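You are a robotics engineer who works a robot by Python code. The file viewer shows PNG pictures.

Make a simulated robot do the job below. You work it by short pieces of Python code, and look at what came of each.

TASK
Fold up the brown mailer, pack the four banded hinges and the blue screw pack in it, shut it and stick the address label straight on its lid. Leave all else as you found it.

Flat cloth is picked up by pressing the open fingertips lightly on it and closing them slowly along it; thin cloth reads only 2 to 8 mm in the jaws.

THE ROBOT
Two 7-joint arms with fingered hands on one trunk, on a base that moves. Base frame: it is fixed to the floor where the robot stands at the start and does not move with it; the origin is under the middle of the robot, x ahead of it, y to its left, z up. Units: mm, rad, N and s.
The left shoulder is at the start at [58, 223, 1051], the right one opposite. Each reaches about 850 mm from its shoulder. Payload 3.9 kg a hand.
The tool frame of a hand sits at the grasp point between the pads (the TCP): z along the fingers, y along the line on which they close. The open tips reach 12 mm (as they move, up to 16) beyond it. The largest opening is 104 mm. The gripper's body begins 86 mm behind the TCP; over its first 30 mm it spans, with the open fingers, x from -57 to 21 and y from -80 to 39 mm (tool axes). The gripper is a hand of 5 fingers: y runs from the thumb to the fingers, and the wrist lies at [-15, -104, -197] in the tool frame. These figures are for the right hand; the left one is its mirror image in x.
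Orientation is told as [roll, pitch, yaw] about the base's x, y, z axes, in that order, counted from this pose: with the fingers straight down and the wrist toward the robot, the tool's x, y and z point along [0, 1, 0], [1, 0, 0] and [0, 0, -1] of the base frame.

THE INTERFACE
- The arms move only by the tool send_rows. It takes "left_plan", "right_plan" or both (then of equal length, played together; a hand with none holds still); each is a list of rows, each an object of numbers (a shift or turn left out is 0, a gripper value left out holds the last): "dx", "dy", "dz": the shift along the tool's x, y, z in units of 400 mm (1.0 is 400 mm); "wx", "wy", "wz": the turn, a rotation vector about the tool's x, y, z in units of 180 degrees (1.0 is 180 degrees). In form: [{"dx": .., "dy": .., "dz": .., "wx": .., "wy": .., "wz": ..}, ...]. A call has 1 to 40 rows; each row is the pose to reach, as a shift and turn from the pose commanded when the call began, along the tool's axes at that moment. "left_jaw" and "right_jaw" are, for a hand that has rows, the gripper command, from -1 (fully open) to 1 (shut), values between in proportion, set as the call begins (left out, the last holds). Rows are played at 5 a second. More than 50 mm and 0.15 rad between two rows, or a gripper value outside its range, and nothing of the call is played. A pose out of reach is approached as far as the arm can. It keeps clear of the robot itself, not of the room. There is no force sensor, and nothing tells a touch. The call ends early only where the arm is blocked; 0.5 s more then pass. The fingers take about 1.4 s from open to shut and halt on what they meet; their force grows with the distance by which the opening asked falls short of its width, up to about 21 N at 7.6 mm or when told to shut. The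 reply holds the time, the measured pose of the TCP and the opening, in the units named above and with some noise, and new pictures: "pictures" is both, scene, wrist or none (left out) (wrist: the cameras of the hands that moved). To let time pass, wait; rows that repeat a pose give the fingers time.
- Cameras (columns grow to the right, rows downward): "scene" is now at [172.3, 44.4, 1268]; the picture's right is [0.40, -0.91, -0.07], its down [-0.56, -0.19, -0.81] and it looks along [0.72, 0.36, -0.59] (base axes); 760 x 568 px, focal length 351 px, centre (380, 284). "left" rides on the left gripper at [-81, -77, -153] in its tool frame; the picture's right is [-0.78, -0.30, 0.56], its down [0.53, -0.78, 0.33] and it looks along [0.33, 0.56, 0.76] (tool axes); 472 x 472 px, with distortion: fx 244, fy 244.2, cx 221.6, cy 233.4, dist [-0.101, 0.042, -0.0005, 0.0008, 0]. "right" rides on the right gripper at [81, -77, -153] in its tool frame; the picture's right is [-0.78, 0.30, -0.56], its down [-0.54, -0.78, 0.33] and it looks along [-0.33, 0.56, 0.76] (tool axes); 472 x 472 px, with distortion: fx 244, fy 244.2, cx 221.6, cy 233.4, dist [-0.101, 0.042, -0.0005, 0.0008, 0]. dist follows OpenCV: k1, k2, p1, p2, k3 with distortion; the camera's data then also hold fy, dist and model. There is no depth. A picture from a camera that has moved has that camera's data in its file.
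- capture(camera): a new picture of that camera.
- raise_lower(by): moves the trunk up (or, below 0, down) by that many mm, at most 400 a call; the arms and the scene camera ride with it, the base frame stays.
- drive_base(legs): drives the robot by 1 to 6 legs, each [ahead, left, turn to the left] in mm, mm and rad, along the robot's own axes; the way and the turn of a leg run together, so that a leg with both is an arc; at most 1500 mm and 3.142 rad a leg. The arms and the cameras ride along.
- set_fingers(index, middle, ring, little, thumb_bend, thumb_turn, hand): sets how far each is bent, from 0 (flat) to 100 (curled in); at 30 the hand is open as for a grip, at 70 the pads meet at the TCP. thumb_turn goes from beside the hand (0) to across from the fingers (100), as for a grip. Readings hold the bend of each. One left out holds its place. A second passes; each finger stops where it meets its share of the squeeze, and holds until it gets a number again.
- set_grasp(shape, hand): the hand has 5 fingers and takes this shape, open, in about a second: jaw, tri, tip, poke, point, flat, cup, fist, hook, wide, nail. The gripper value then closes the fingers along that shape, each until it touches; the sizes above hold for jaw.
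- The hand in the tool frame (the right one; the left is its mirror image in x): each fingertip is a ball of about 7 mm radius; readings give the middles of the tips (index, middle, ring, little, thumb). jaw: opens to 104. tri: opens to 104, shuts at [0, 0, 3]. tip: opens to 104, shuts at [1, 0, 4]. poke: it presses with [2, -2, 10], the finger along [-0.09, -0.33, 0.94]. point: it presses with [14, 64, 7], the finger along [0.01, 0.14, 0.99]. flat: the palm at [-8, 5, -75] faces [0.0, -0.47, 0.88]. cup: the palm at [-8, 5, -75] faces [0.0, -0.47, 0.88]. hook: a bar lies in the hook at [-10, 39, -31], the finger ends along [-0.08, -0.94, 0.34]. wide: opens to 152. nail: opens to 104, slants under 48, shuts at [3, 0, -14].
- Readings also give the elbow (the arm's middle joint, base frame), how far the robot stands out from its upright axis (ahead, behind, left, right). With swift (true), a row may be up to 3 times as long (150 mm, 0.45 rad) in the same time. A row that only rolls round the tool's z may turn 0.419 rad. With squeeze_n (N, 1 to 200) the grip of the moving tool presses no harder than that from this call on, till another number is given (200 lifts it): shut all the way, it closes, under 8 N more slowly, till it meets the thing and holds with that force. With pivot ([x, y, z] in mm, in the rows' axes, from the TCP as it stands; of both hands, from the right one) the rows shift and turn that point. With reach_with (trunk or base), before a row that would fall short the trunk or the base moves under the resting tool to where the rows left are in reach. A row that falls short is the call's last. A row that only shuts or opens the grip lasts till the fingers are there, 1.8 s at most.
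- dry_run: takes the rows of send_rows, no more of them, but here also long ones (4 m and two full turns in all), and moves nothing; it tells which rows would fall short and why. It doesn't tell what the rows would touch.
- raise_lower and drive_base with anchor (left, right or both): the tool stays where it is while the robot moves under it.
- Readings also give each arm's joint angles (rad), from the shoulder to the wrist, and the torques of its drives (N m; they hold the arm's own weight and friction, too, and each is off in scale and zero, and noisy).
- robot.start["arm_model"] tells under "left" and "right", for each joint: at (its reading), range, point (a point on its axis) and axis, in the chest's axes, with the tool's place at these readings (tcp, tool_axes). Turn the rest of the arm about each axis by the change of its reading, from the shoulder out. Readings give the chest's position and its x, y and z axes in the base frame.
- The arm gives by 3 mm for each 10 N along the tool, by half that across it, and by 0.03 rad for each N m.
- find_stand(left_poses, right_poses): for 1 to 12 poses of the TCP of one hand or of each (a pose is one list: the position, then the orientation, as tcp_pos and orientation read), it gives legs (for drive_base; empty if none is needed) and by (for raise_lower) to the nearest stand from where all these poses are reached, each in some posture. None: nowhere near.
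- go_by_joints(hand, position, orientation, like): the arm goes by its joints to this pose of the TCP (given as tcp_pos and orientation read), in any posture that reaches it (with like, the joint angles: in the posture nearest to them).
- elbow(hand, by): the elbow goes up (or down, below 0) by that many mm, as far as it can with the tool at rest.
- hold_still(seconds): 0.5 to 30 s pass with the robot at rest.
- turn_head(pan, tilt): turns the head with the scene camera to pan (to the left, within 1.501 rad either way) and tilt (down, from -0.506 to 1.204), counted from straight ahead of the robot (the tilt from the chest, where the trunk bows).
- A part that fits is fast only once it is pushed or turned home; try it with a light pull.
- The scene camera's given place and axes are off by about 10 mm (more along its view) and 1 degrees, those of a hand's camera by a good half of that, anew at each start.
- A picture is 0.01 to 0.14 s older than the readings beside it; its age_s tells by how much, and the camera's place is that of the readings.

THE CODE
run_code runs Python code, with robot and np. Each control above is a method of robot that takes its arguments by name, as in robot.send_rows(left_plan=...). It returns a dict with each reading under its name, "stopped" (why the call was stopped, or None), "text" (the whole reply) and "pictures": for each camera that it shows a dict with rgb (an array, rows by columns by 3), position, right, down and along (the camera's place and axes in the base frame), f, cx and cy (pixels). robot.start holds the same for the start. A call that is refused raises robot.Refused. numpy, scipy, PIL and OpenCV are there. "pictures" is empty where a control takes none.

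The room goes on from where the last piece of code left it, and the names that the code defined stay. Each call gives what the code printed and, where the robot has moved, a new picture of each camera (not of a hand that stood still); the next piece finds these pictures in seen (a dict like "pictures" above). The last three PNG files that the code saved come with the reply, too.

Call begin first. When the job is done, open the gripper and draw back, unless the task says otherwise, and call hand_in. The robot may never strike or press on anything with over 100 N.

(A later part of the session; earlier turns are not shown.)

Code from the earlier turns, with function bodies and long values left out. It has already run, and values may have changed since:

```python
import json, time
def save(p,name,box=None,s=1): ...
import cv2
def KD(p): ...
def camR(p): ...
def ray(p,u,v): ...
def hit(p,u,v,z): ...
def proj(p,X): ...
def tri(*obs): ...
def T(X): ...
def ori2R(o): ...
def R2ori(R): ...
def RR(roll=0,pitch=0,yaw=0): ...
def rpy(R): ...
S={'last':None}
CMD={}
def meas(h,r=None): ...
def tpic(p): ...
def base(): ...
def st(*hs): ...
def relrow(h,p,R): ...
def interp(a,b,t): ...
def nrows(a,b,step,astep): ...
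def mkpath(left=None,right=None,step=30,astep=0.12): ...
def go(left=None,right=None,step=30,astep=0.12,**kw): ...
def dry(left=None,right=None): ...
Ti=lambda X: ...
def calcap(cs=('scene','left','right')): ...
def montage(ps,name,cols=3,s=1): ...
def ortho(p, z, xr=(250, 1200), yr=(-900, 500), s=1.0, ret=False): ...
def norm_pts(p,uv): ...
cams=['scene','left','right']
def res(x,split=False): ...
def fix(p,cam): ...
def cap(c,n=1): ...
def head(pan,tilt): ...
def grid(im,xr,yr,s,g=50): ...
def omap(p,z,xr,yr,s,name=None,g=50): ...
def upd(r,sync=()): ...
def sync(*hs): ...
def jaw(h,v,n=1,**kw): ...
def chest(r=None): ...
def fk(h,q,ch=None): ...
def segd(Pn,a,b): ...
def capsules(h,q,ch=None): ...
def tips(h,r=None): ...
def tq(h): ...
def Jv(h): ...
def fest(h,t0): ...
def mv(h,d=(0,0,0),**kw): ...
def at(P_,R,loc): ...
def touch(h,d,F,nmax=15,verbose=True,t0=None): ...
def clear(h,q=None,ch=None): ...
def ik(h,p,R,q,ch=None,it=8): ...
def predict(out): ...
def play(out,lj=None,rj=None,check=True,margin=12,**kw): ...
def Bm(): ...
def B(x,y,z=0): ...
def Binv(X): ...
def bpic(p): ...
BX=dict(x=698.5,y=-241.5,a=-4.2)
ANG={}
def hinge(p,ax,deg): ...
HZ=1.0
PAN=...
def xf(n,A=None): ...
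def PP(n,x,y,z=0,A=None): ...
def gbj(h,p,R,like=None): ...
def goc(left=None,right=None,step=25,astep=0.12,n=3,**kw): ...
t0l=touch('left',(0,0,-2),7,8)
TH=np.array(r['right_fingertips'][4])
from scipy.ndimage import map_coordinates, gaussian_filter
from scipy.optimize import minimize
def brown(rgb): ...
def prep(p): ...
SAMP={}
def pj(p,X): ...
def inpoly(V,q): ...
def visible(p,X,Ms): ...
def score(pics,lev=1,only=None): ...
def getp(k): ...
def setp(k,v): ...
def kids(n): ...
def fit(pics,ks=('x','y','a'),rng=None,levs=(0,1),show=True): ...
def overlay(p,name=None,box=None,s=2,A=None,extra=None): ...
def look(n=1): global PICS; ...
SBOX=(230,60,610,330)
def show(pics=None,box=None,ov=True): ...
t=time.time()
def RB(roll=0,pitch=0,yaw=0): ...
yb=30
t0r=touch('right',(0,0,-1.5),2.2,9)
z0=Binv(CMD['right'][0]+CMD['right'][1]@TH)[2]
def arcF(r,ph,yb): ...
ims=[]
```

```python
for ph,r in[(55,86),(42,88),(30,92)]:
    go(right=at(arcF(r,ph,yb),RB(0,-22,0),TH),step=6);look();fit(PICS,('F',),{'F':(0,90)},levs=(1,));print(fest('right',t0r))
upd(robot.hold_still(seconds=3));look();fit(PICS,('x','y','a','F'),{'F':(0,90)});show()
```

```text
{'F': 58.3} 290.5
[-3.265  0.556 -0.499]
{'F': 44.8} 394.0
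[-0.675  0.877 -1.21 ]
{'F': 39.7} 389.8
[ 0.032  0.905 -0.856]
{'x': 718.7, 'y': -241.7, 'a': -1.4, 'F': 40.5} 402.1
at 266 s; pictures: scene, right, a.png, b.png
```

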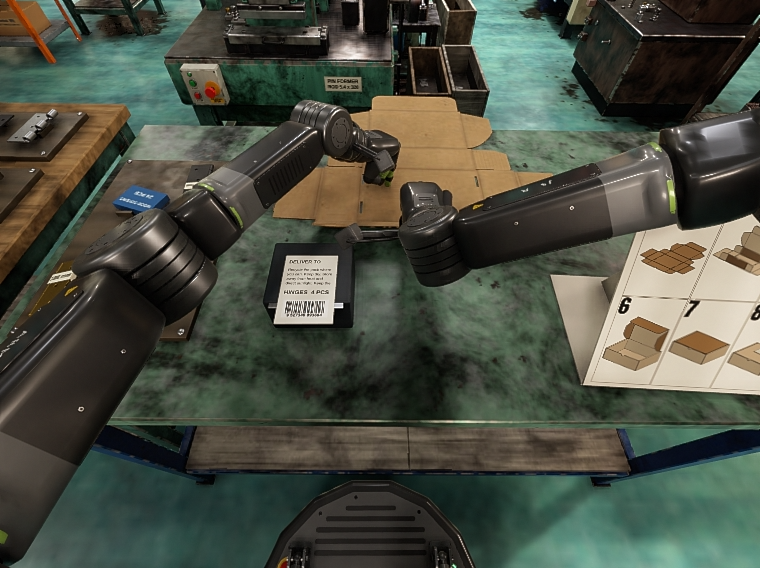

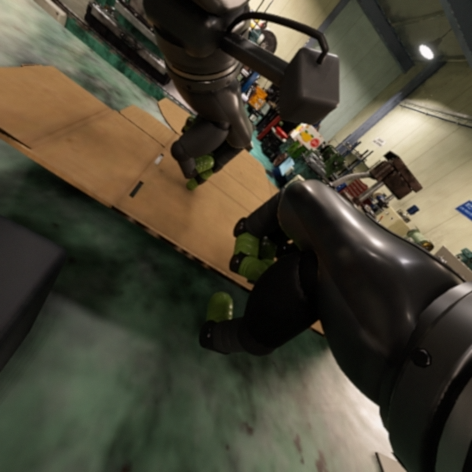

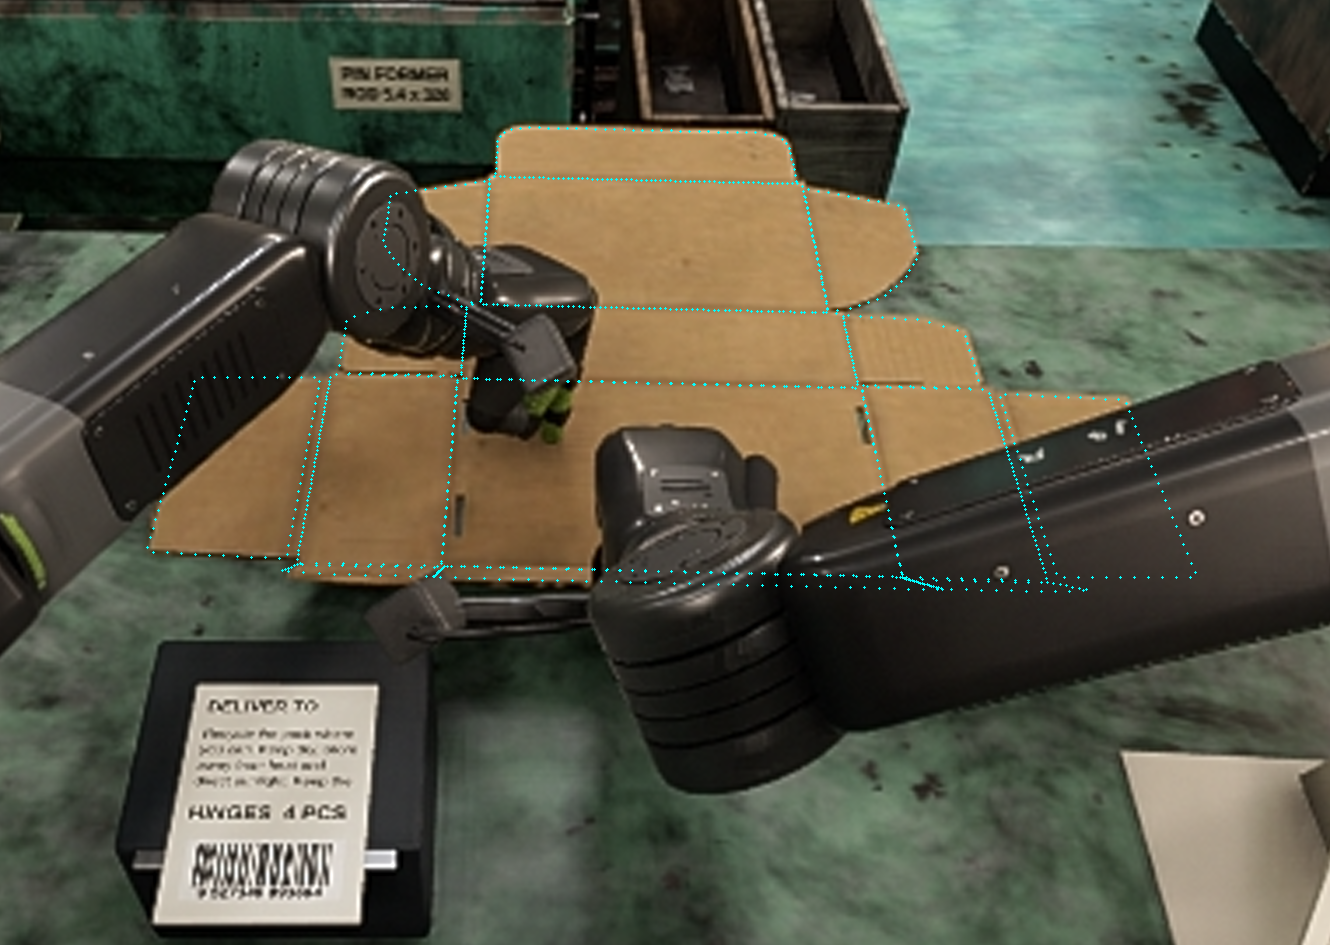

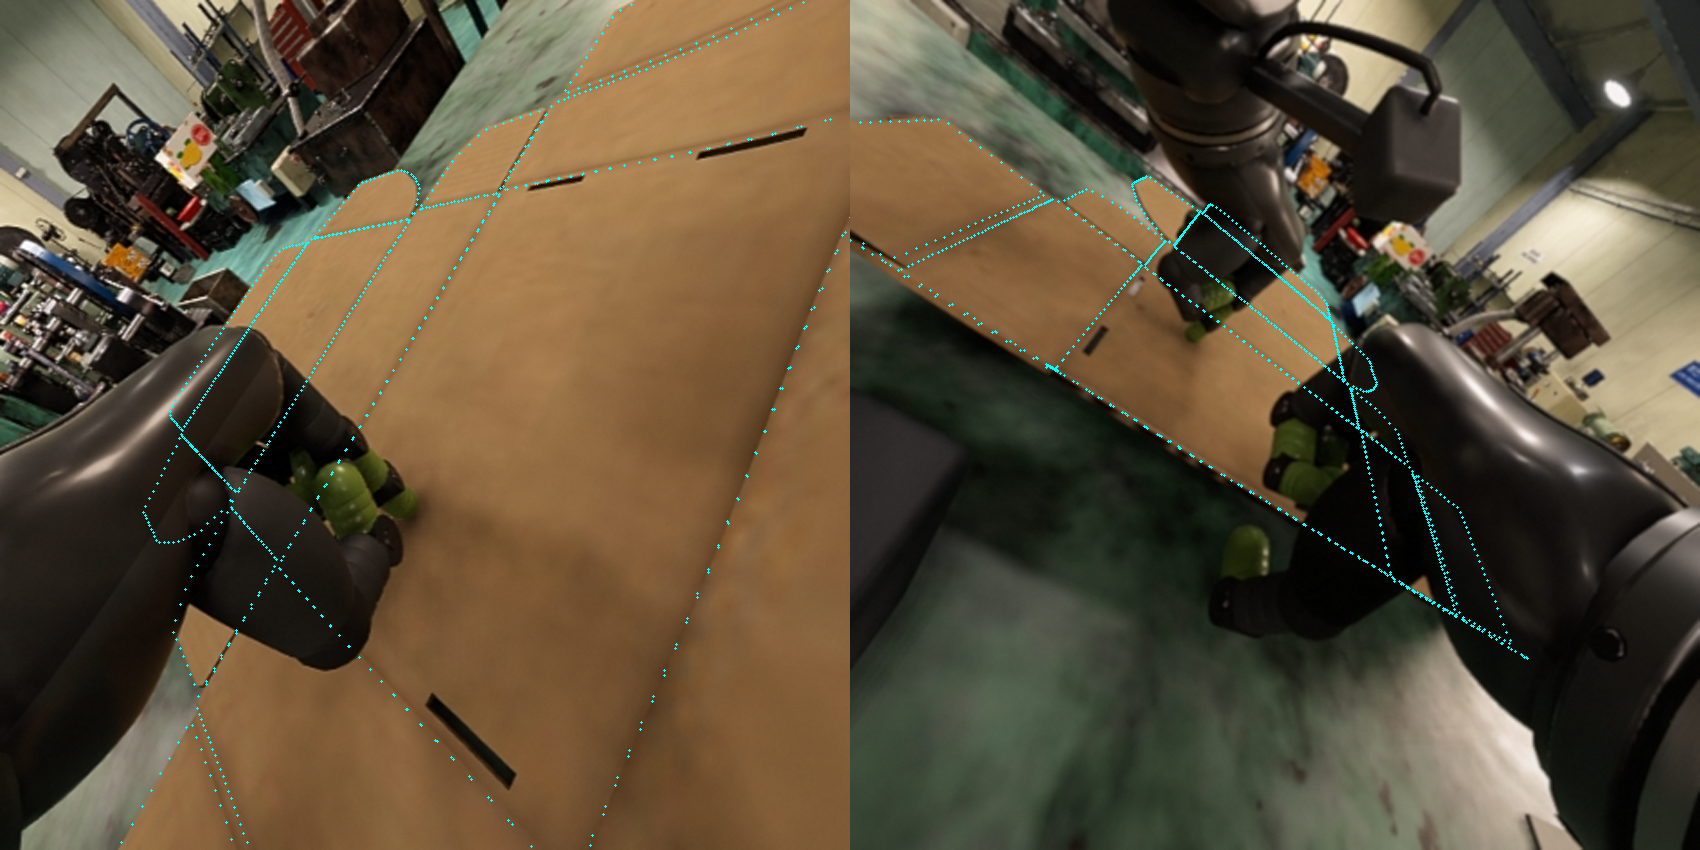

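```python
goc(right=at(B(-265,-20,85),RB(0,-25,0),TH))
upd(robot.set_grasp(shape='point',hand='right'));r=upd(robot.hold_still(seconds=0.7));PT={'right':np.array(r['right_fingertips'][0]),'left':np.array(r['right_fingertips'][0])*[-1,1,1]};print(PT,r['right_fingertips'])
yb=-25;Rr=RB(0,-25,0)
goc(right=[at(B(-190,yb,70),Rr,PT['right']),at(arcF(88,25,yb),Rr,PT['right'])]);st('right');print(clear('right'))
print(predict(mkpath(right=[at(arcF(r,ph,yb),Rr,PT['right']) for ph,r in[(40,76),(60,68),(80,65),(100,65),(115,65)]])))
look();show(ov=False)
```

```text
{'right': array([14.4, 63.2,  0.1]), 'left': array([-14.4,  63.2,   0.1])} [[14.4, 63.2, 0.1], [-9.8, -6.6, -57.3], [-25.2, -9.1, -62.9], [-36.8, -10.0, -66.7], [18.1, 30.5, -27.5]]
right: p=[ 500.7 -277.1  810.4] rpy=[ -0.1 -24.9  -1.4] err=[ 1.5 -1.3  0.4] rot=[-0.1  0.1 -0.1] w=96.1 elbow=[ 330. -556. 1086.]
    q [1.787, 0.665, -2.173, 2.279, 0.162, -1.466, 2.028] bend [29.0, 100.0, 100.0, 100.0, 99.0, 87.0]
  t 272.5 base (array([  11.593, -145.108]), 0.0010000000000000009) chest [  23. -144. 1080.] [-197.0, 195.0]
[40 54 48]
{'right': array([12, 57, 58])}
at 273 s; pictures: scene, right, a.png, b.png
```

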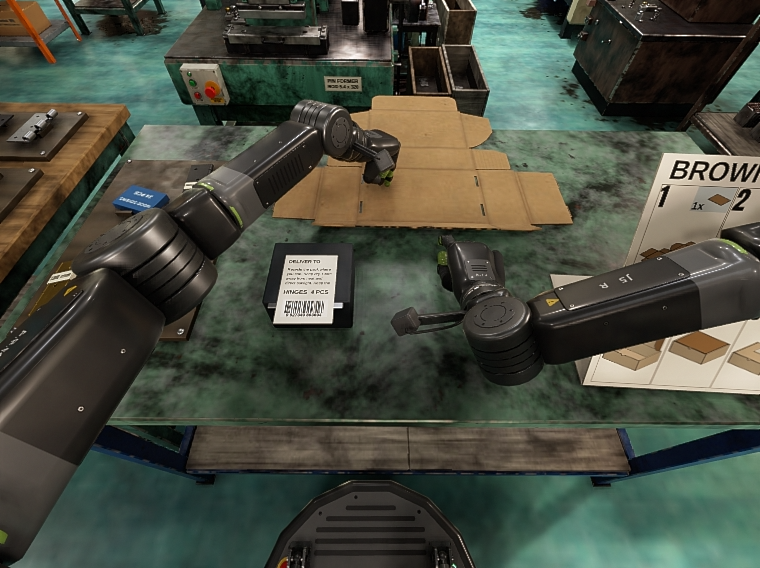

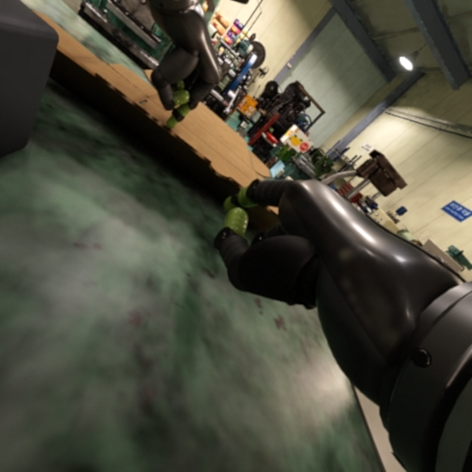

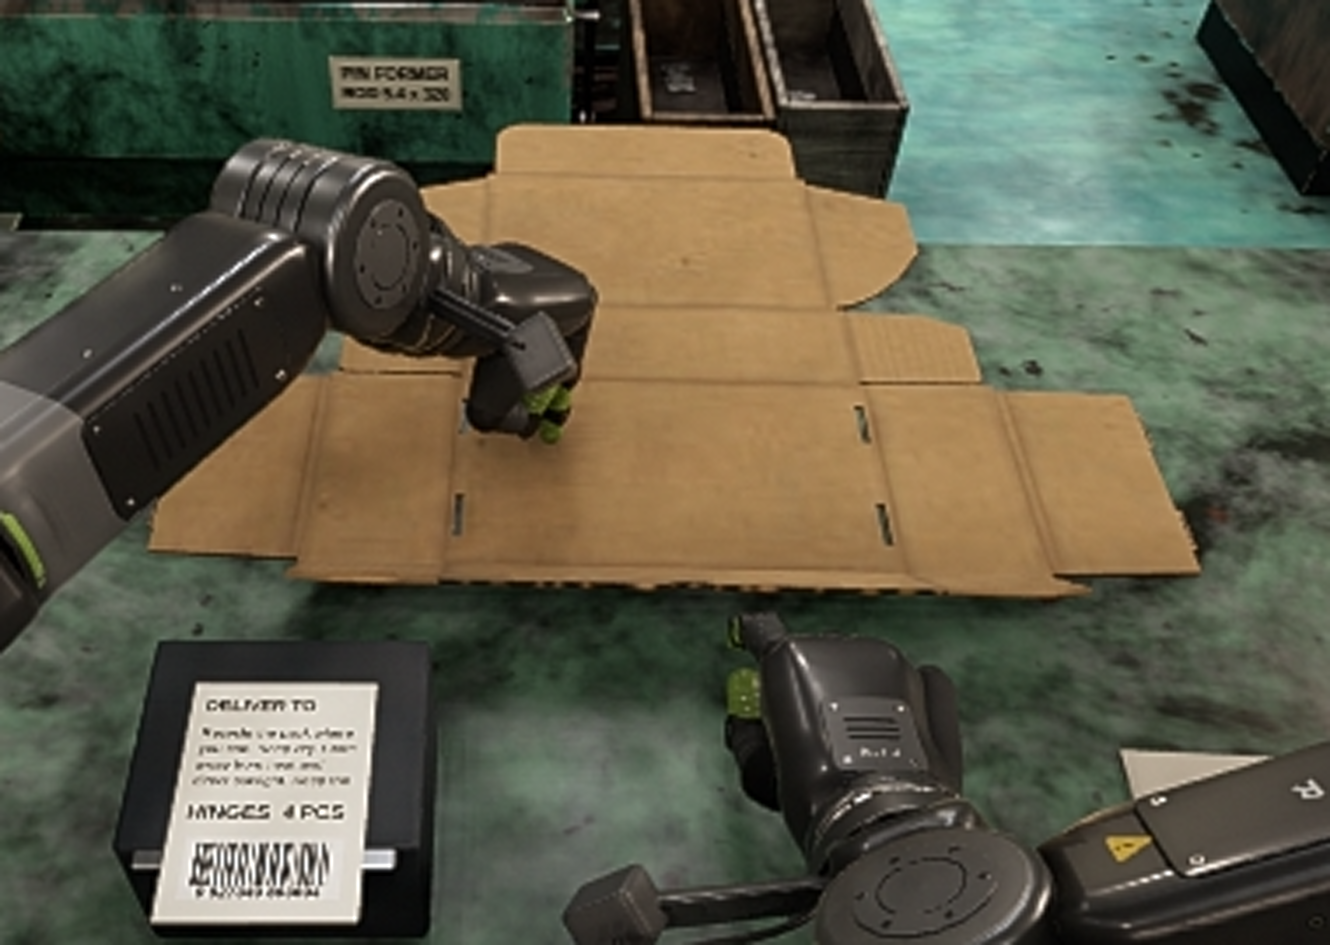

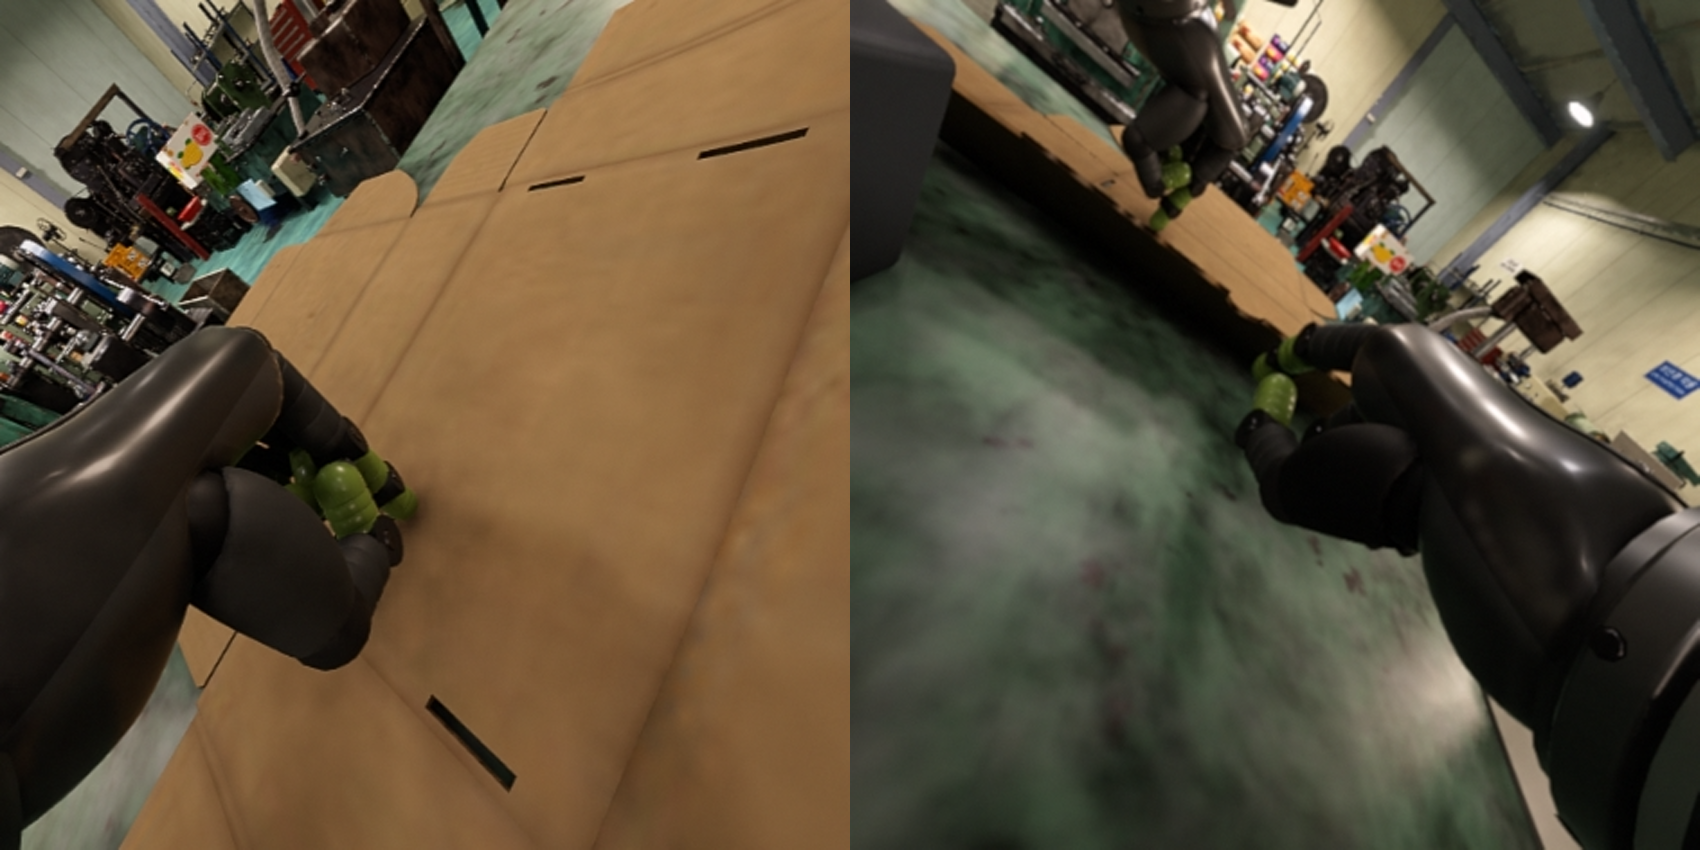

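```python
def hh():
    A=capsules('left',S['last']['left_joint angles']);Bq=capsules('right',S['last']['right_joint angles'])
    return round(min(segd(a+(b-a)*np.linspace(0,1,8)[:,None],c,d)-r-s for a,b,r in A[2:] for c,d,s in Bq[2:]))
upd(robot.elbow(hand='right',by=70),('right',));st('right');print(clear('right'))
mv('left',(0,0,-2.5));print(fest('left',t0l));t0r=tq('right')
for ph,r in[(35,78),(50,72),(65,67),(80,65),(95,65),(105,65)]:
    go(right=at(arcF(r,ph,yb),Rr,PT['right']),step=6);print(Binv(tips('right')[0]),fest('right',t0r),clear('right'),hh())
look();ANG['F']=110;fit(PICS,('x','y','a','F'),{'F':(90,130)});show()
```

```text
right: p=[ 500.6 -277.1  810.9] rpy=[ -0.1 -25.2  -1.5] err=[0. 0. 0.] rot=[0. 0. 0.] w=96.1 elbow=[ 349. -507. 1153.]
    q [2.042, 0.48, -2.456, 2.288, 0.241, -1.408, 2.318] bend [29.0, 100.0, 100.0, 100.0, 99.0, 87.0]
  t 273.7 base (array([  11.593, -145.108]), 0.0010000000000000009) chest [  24. -143. 1076.] [-197.0, 195.0]
[53 53 48]
[ 1.215  0.24  13.144]
[-147.24  -22.9    47.38] [-0.273 -0.327 -1.223] [51 56 56] 118
[-130.785  -25.56    54.337] [-1.107 -1.189 -2.183] [46 61 65] 104
[-113.338  -24.587   63.229] [-4.224 -1.907 -0.134] [40 65 71] 92
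[-96.53  -26.591  64.154] [-4.715 -2.606 -0.284] [36 67 74] 82
[-77.138 -26.188  66.49 ] [-5.005 -1.978 -0.351] [27 69 75] 75
  low clearance right [22 68 74]
[-65.626 -24.249  64.869] [-4.579 -1.618 -0.638] [22 68 74] 69
{'x': 722.9, 'y': -244.0, 'a': 0.4, 'F': 106.3} 397.9
at 281 s; pictures: scene, right, a.png, b.png
```

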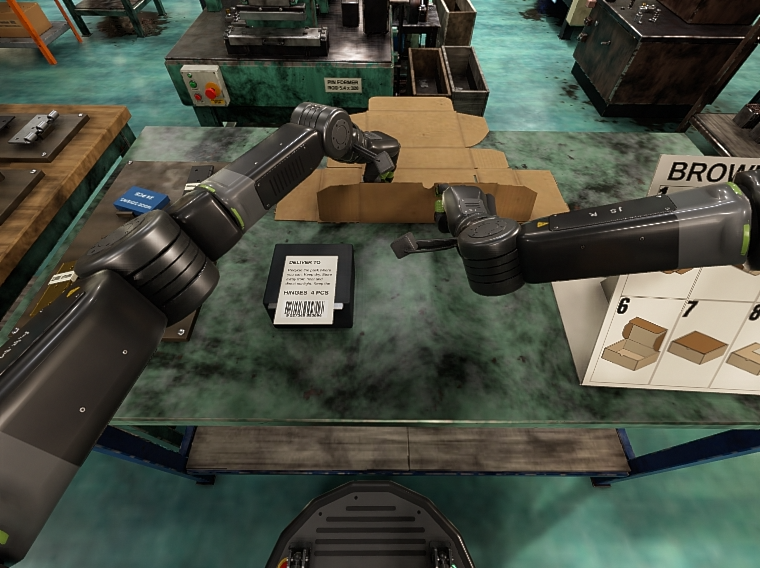

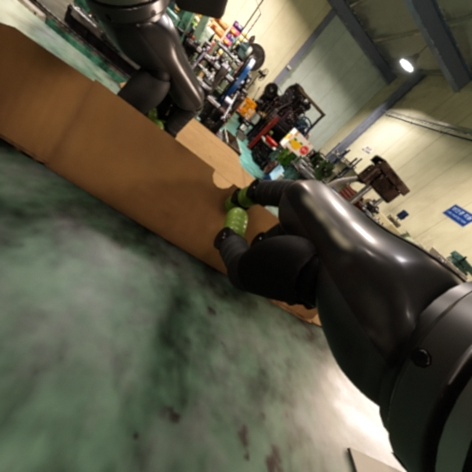

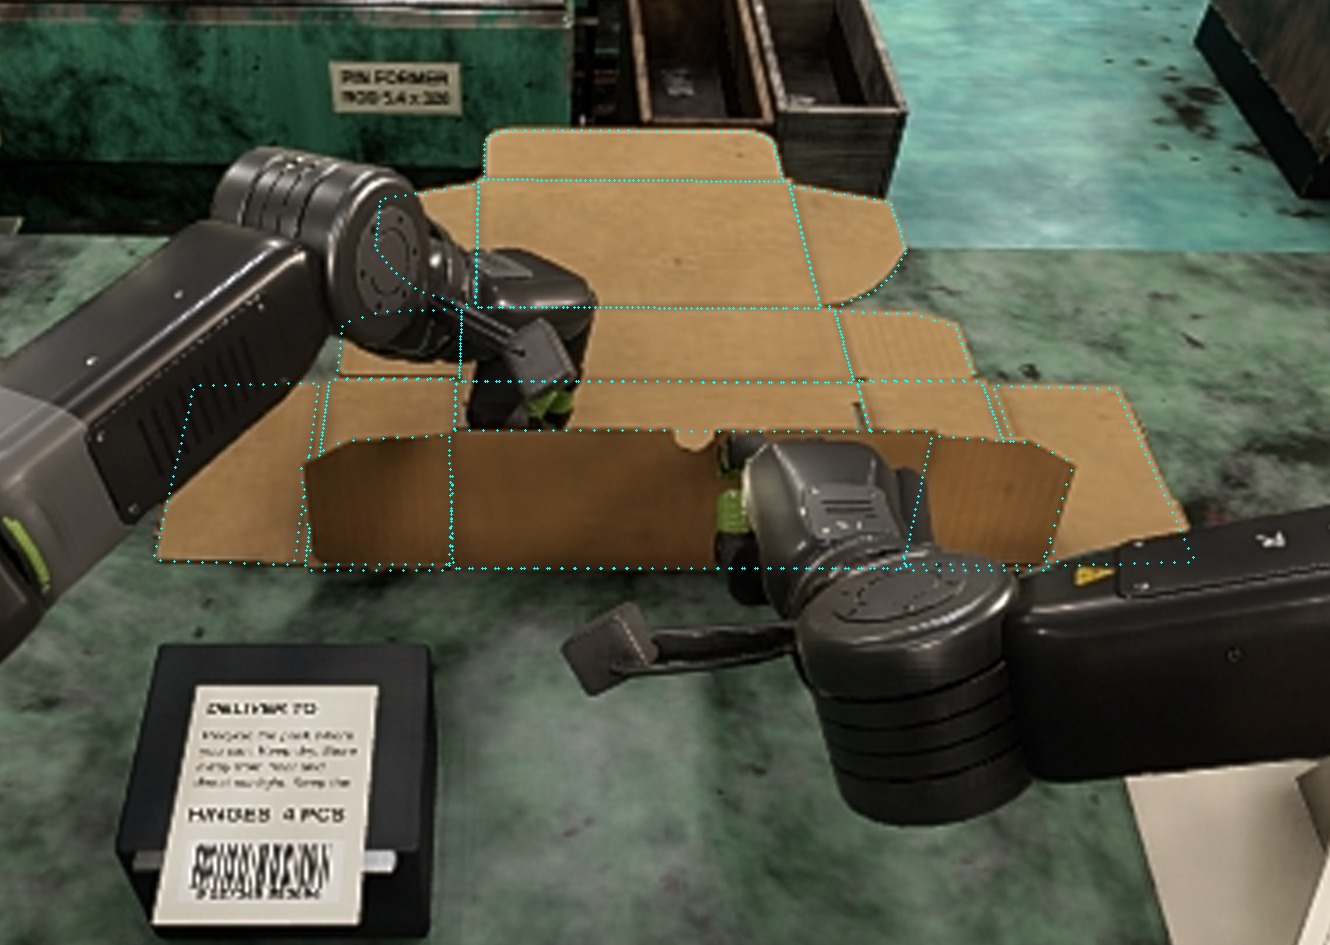

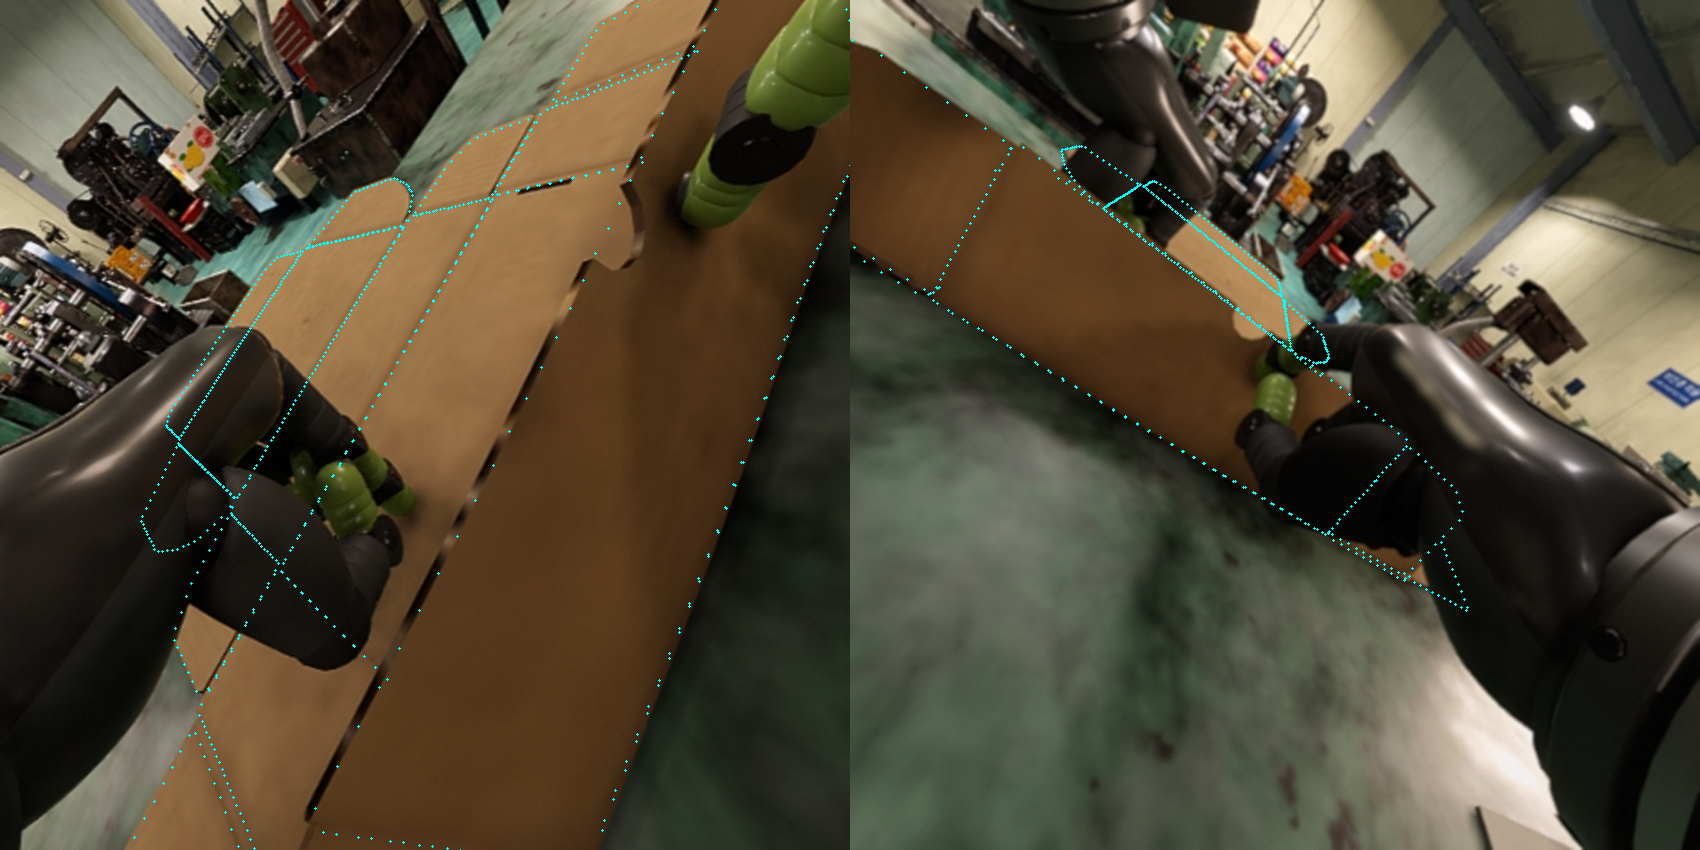

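```python
Rr=RB(0,-25,-6)
for ph,r in[(104,65),(110,65),(116,65)]:
    go(right=at(arcF(r,ph,yb),Rr,PT['right']),step=6);print(Binv(tips('right')[0]),fest('right',t0r),clear('right'),hh())
look();fit(PICS,('x','y','a','F'),{'F':(100,135)})
go(right=[at(arcF(66,95,yb),Rr,PT['right']),at(arcF(72,70,yb),Rr,PT['right']),at(arcF(95,55,yb),Rr,PT['right'])],step=8)
upd(robot.hold_still(seconds=2));look();fit(PICS,('x','y','a','F'),{'F':(60,120)});show()
```

```text
low clearance right [22 61 75]
[-69.506 -22.636  65.495] [-4.298  0.319 -0.375] [22 61 75] 66
  low clearance right [18 60 73]
[-60.231 -24.035  64.027] [-4.223  0.039  0.015] [18 60 73] 64
  low clearance right [15 59 71]
[-55.703 -22.603  60.882] [-4.719 -0.221  0.837] [15 59 71] 62
{'x': 722.5, 'y': -244.5, 'a': 0.5, 'F': 122.5} 404.8
{'x': 725.6, 'y': -243.8, 'a': 0.5, 'F': 81.0} 390.9
at 288 s; pictures: scene, right, a.png, b.png
```

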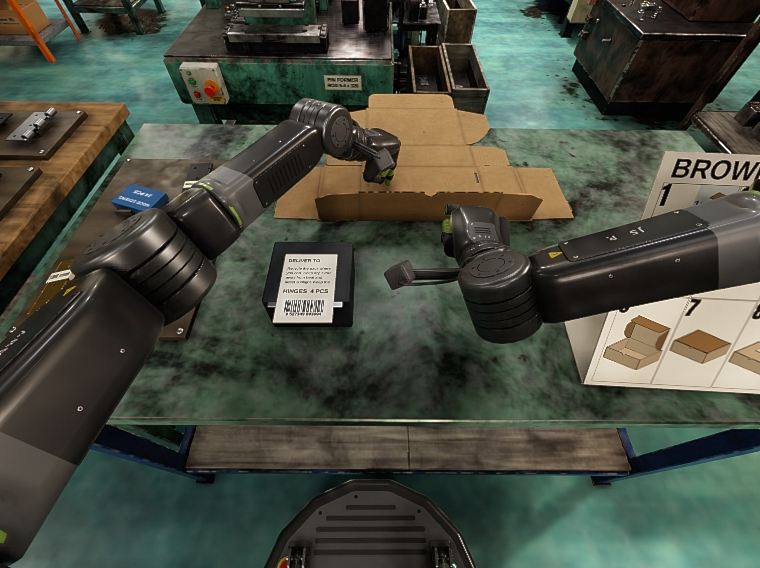

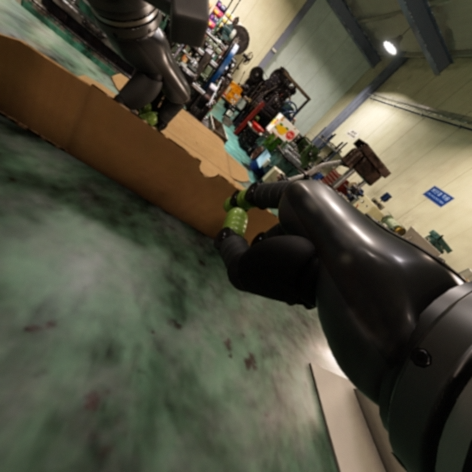

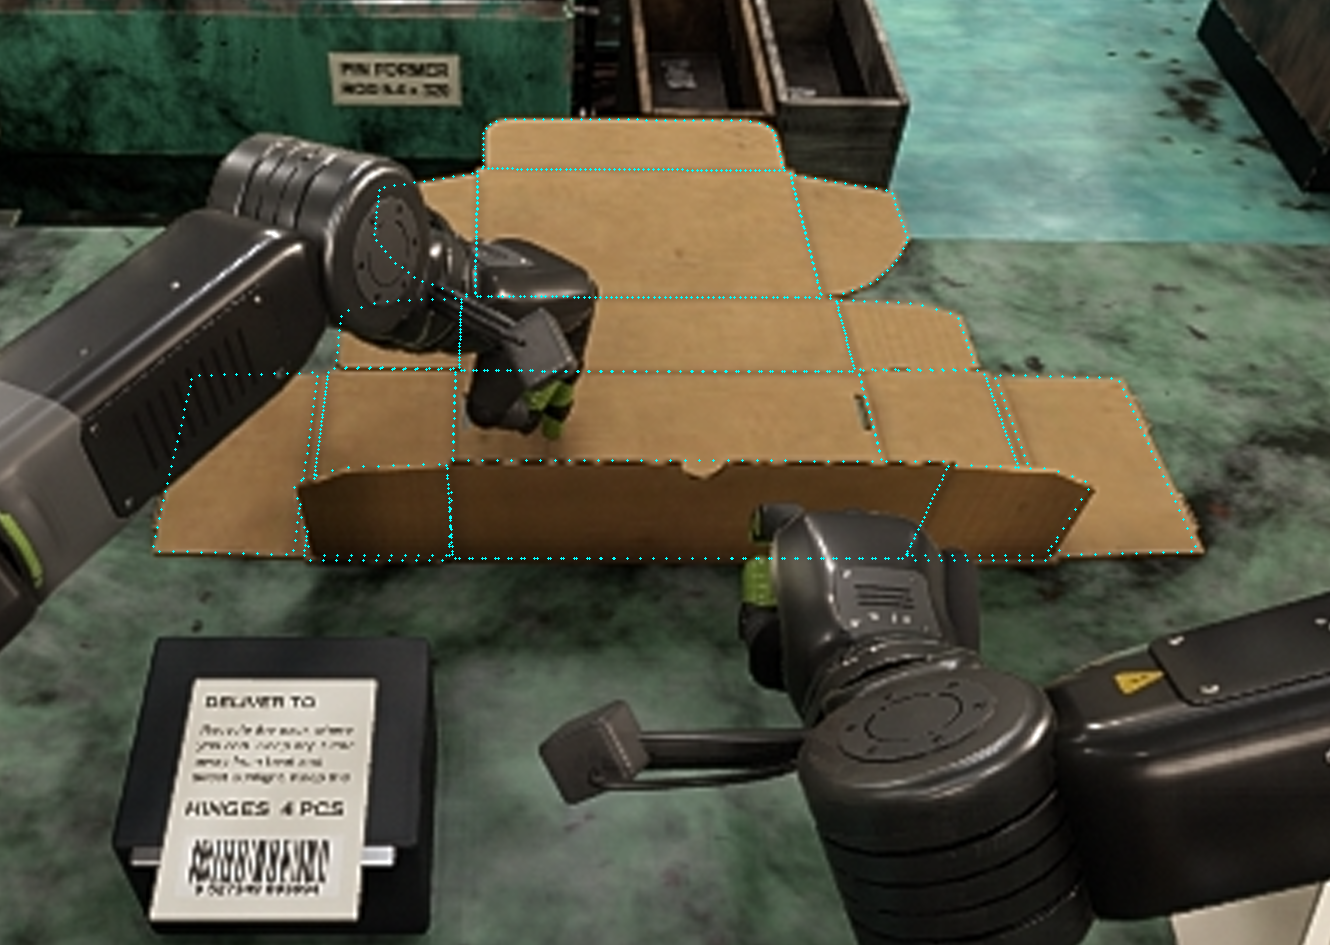

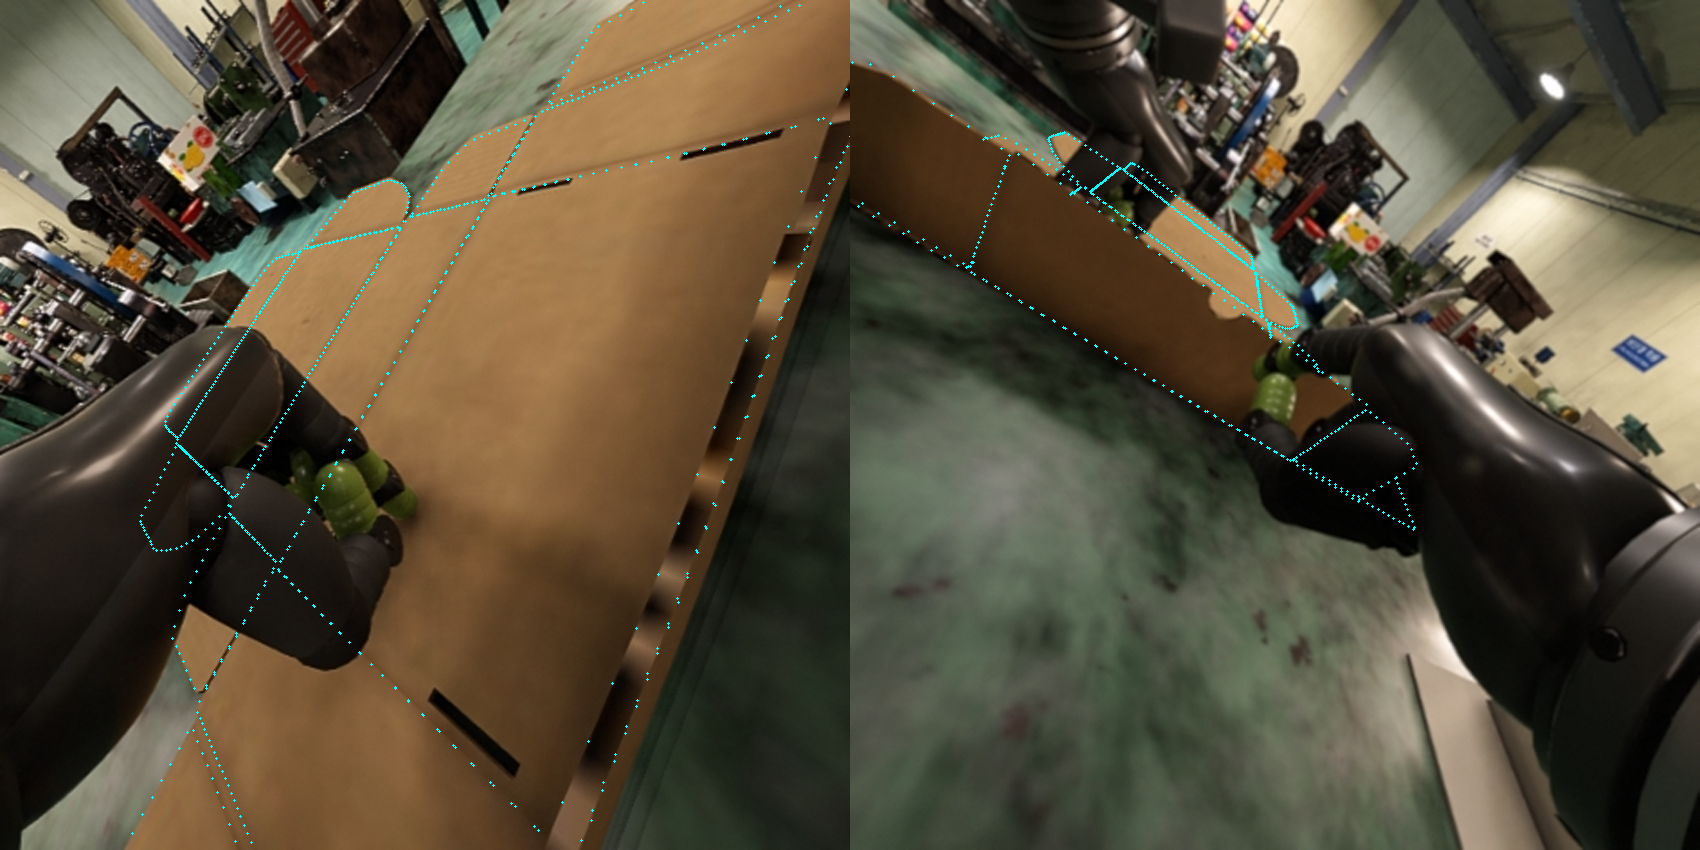

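```python
go(left=(CMD['left'][0]+[0,0,110],None));goc(left=((600,90,960),RR(0,-15,-30)),n=6)
goc(right=((500,-230,930),RR(0,-15,0)))
upd(robot.set_grasp(shape='jaw',hand='right'))
upd(robot.drive_base(legs=[[0,45,0]]),('left','right'));st();print(clear('left'),clear('right'))
look();fit(PICS,('x','y','a','F'));show()
```

```text
left: p=[600.6 137.6 959.3] rpy=[  0.1 -14.9 -30.3] err=[0. 0. 0.] rot=[0. 0. 0.] w=0.0 elbow=[ 245.  386. 1025.]
    q [1.361, 0.997, -0.965, 1.766, 1.29, -1.018, 0.178] bend [71.0, 93.0, 95.0, 96.0, 100.0, 100.0]
right: p=[ 500.6 -181.6  928.6] rpy=[ -0.4 -15.1  -0. ] err=[0. 0. 0.] rot=[0. 0. 0.] w=103.9 elbow=[ 323. -484. 1184.]
    q [2.11, 0.581, -1.948, 2.236, 0.824, -1.375, 1.815] bend [30.0, 30.0, 30.0, 33.0, 30.0, 97.0]
  t 298.9 base (array([  13.902, -101.354]), -0.0020000000000000018) chest [  21.  -96. 1083.] [-200.0, 191.0]
[543 195 149] [107 110 171]
{'x': 724.2, 'y': -244.0, 'a': 0.5, 'F': 80.3} 395.9
at 299 s; pictures: scene, right, left, a.png, b.png
```

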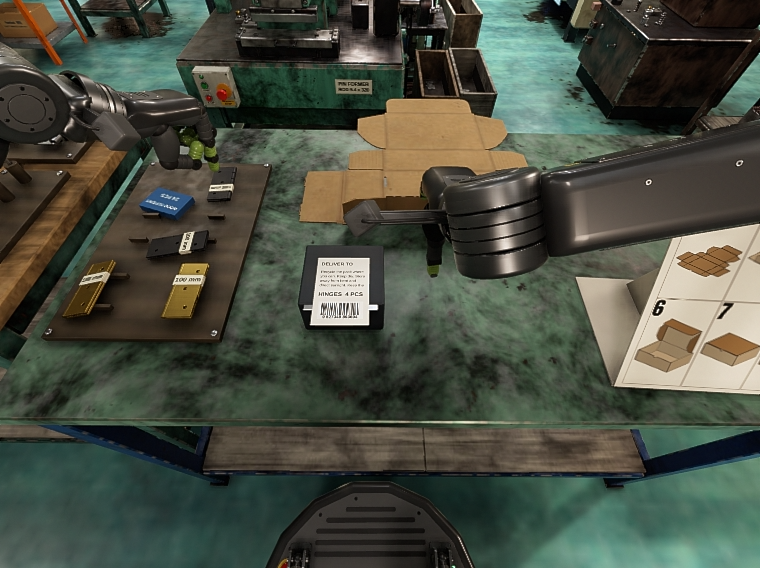

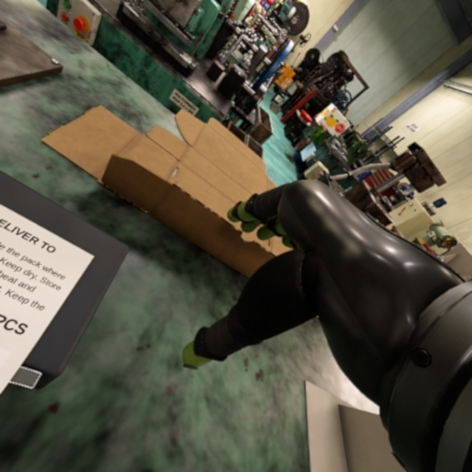

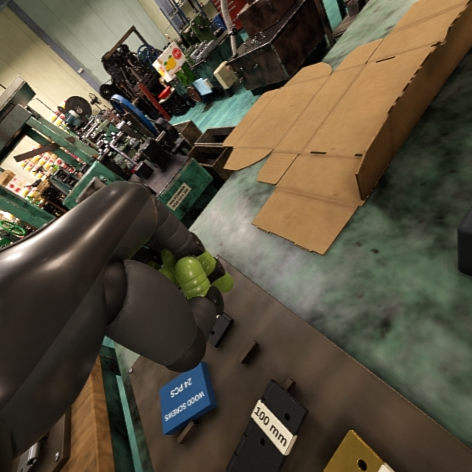

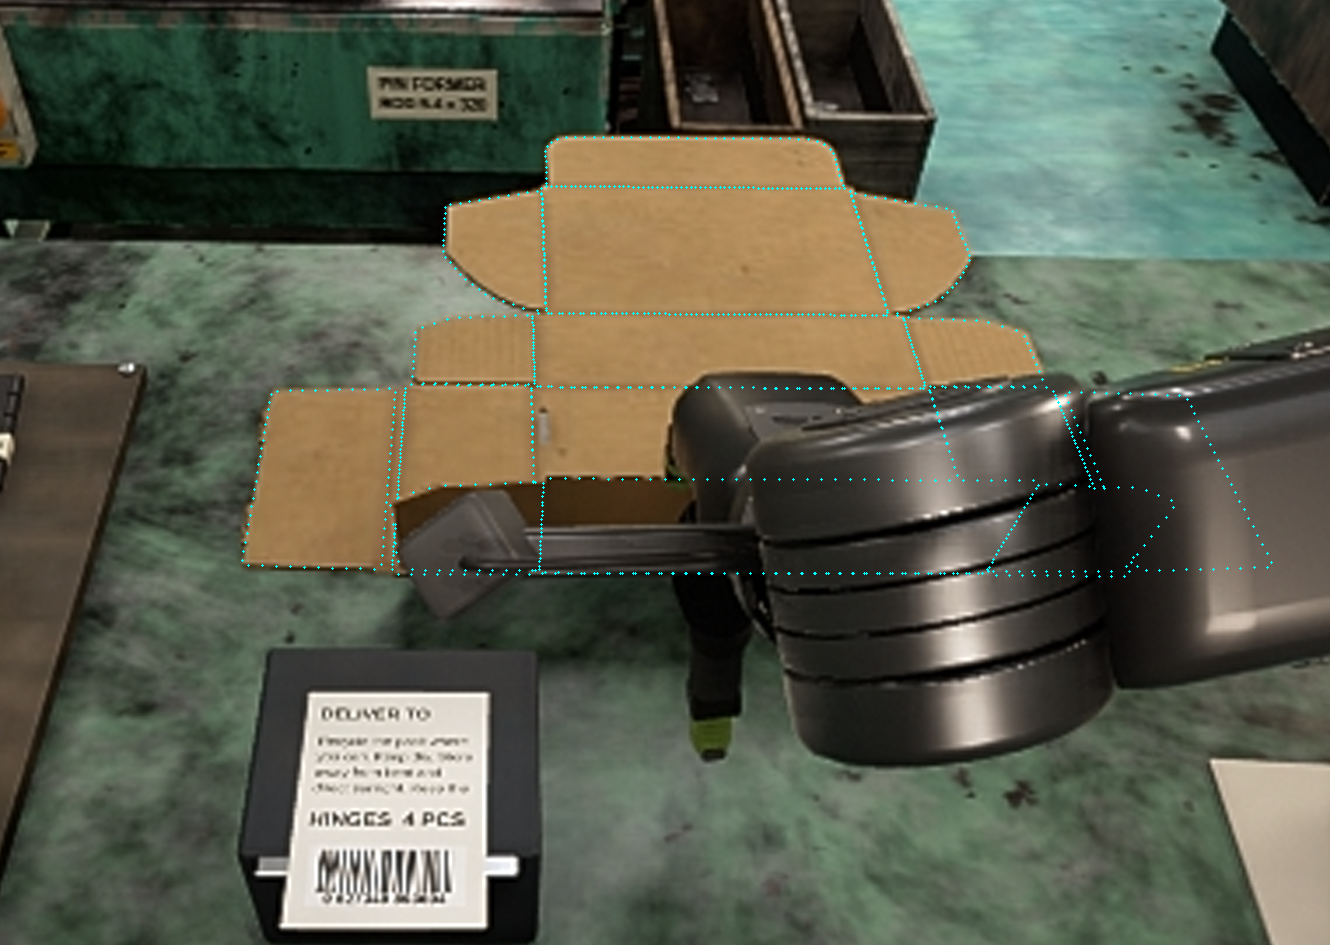

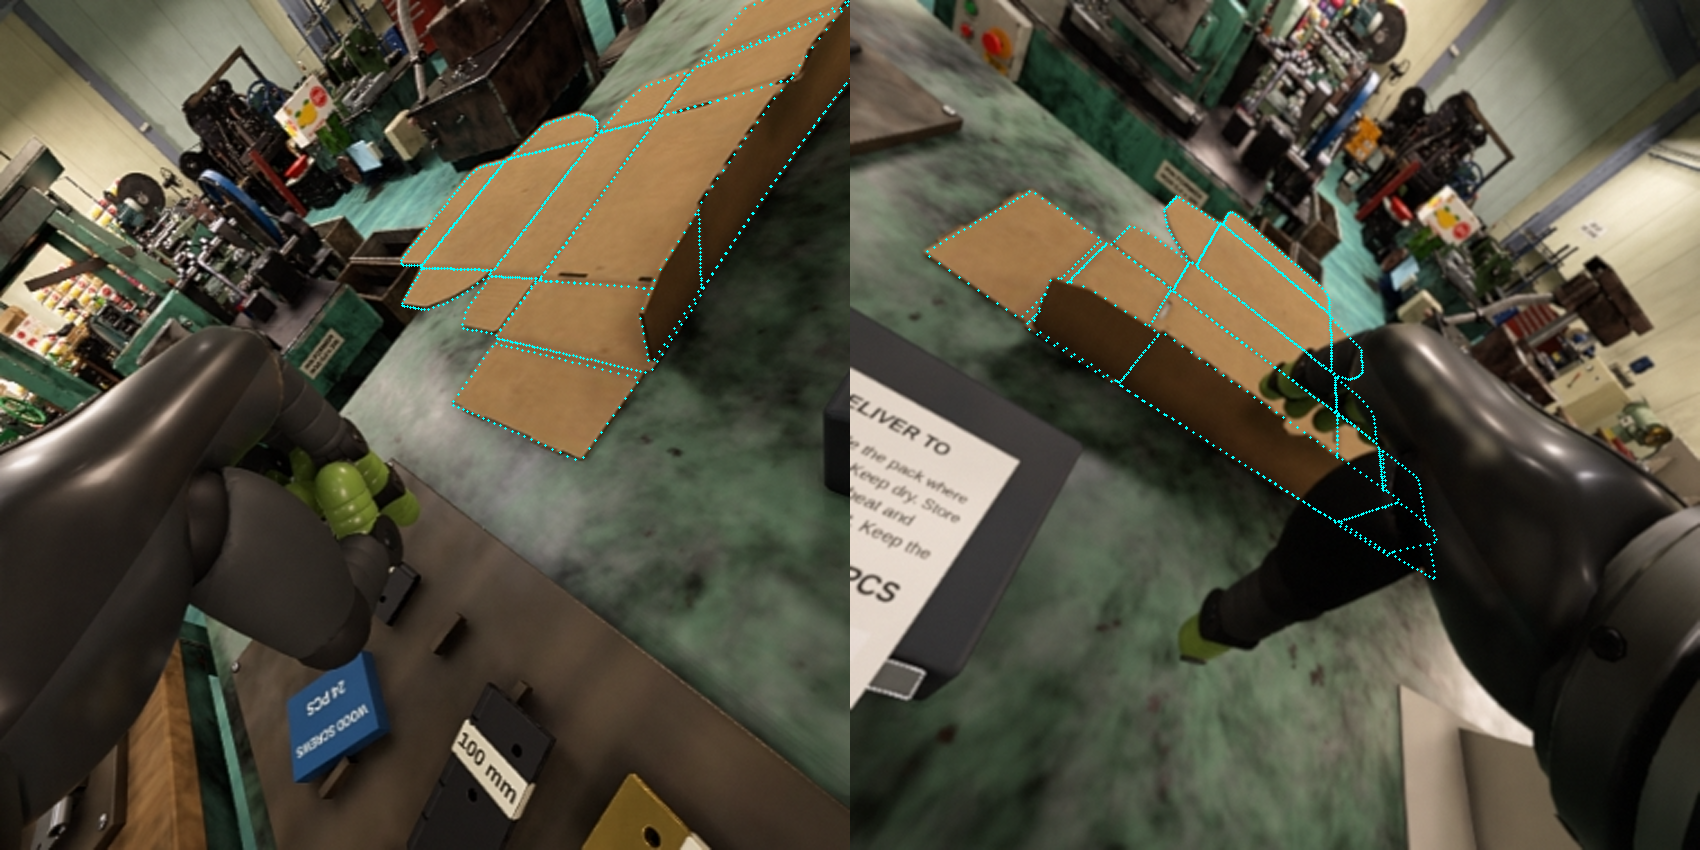

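```python
upd(robot.set_grasp(shape='tri',hand='right'));jaw('right',0.0,2)
Rr=RB(0,-9.5,0);G=PP('F',-81.5-50,26)
goc(right=[(G+[-8,0,60],Rr),(G,Rr)],n=2)
jaw('right',1,3,squeeze_n=15);st('right');print(S['last']['right_fingertips'])
look();show()
```

```text
low clearance right [23 84 95]
  low clearance right [23 83 94]
right: p=[ 632.  -221.3  849.5] rpy=[ 0.2 -9.6  0.5] err=[-2.1 -2.5  0.8] rot=[ 0.2 -0.1 -0. ] w=0.6 elbow=[ 343. -483. 1132.]
    q [1.925, 0.56, -2.019, 1.709, 0.838, -0.97, 1.501] bend [70.0, 71.0, 100.0, 100.0, 68.0, 100.0]
  t 309.6 base (array([  13.976, -101.422]), -0.0040000000000000036) chest [  23.  -98. 1081.] [-200.0, 191.0]
[[9.0, 2.8, 4.0], [-7.8, 3.9, 3.7], [-24.9, -7.7, -63.2], [-35.6, -7.8, -68.4], [0.9, -8.6, 2.7]]
at 310 s; pictures: scene, right, a.png, b.png
```

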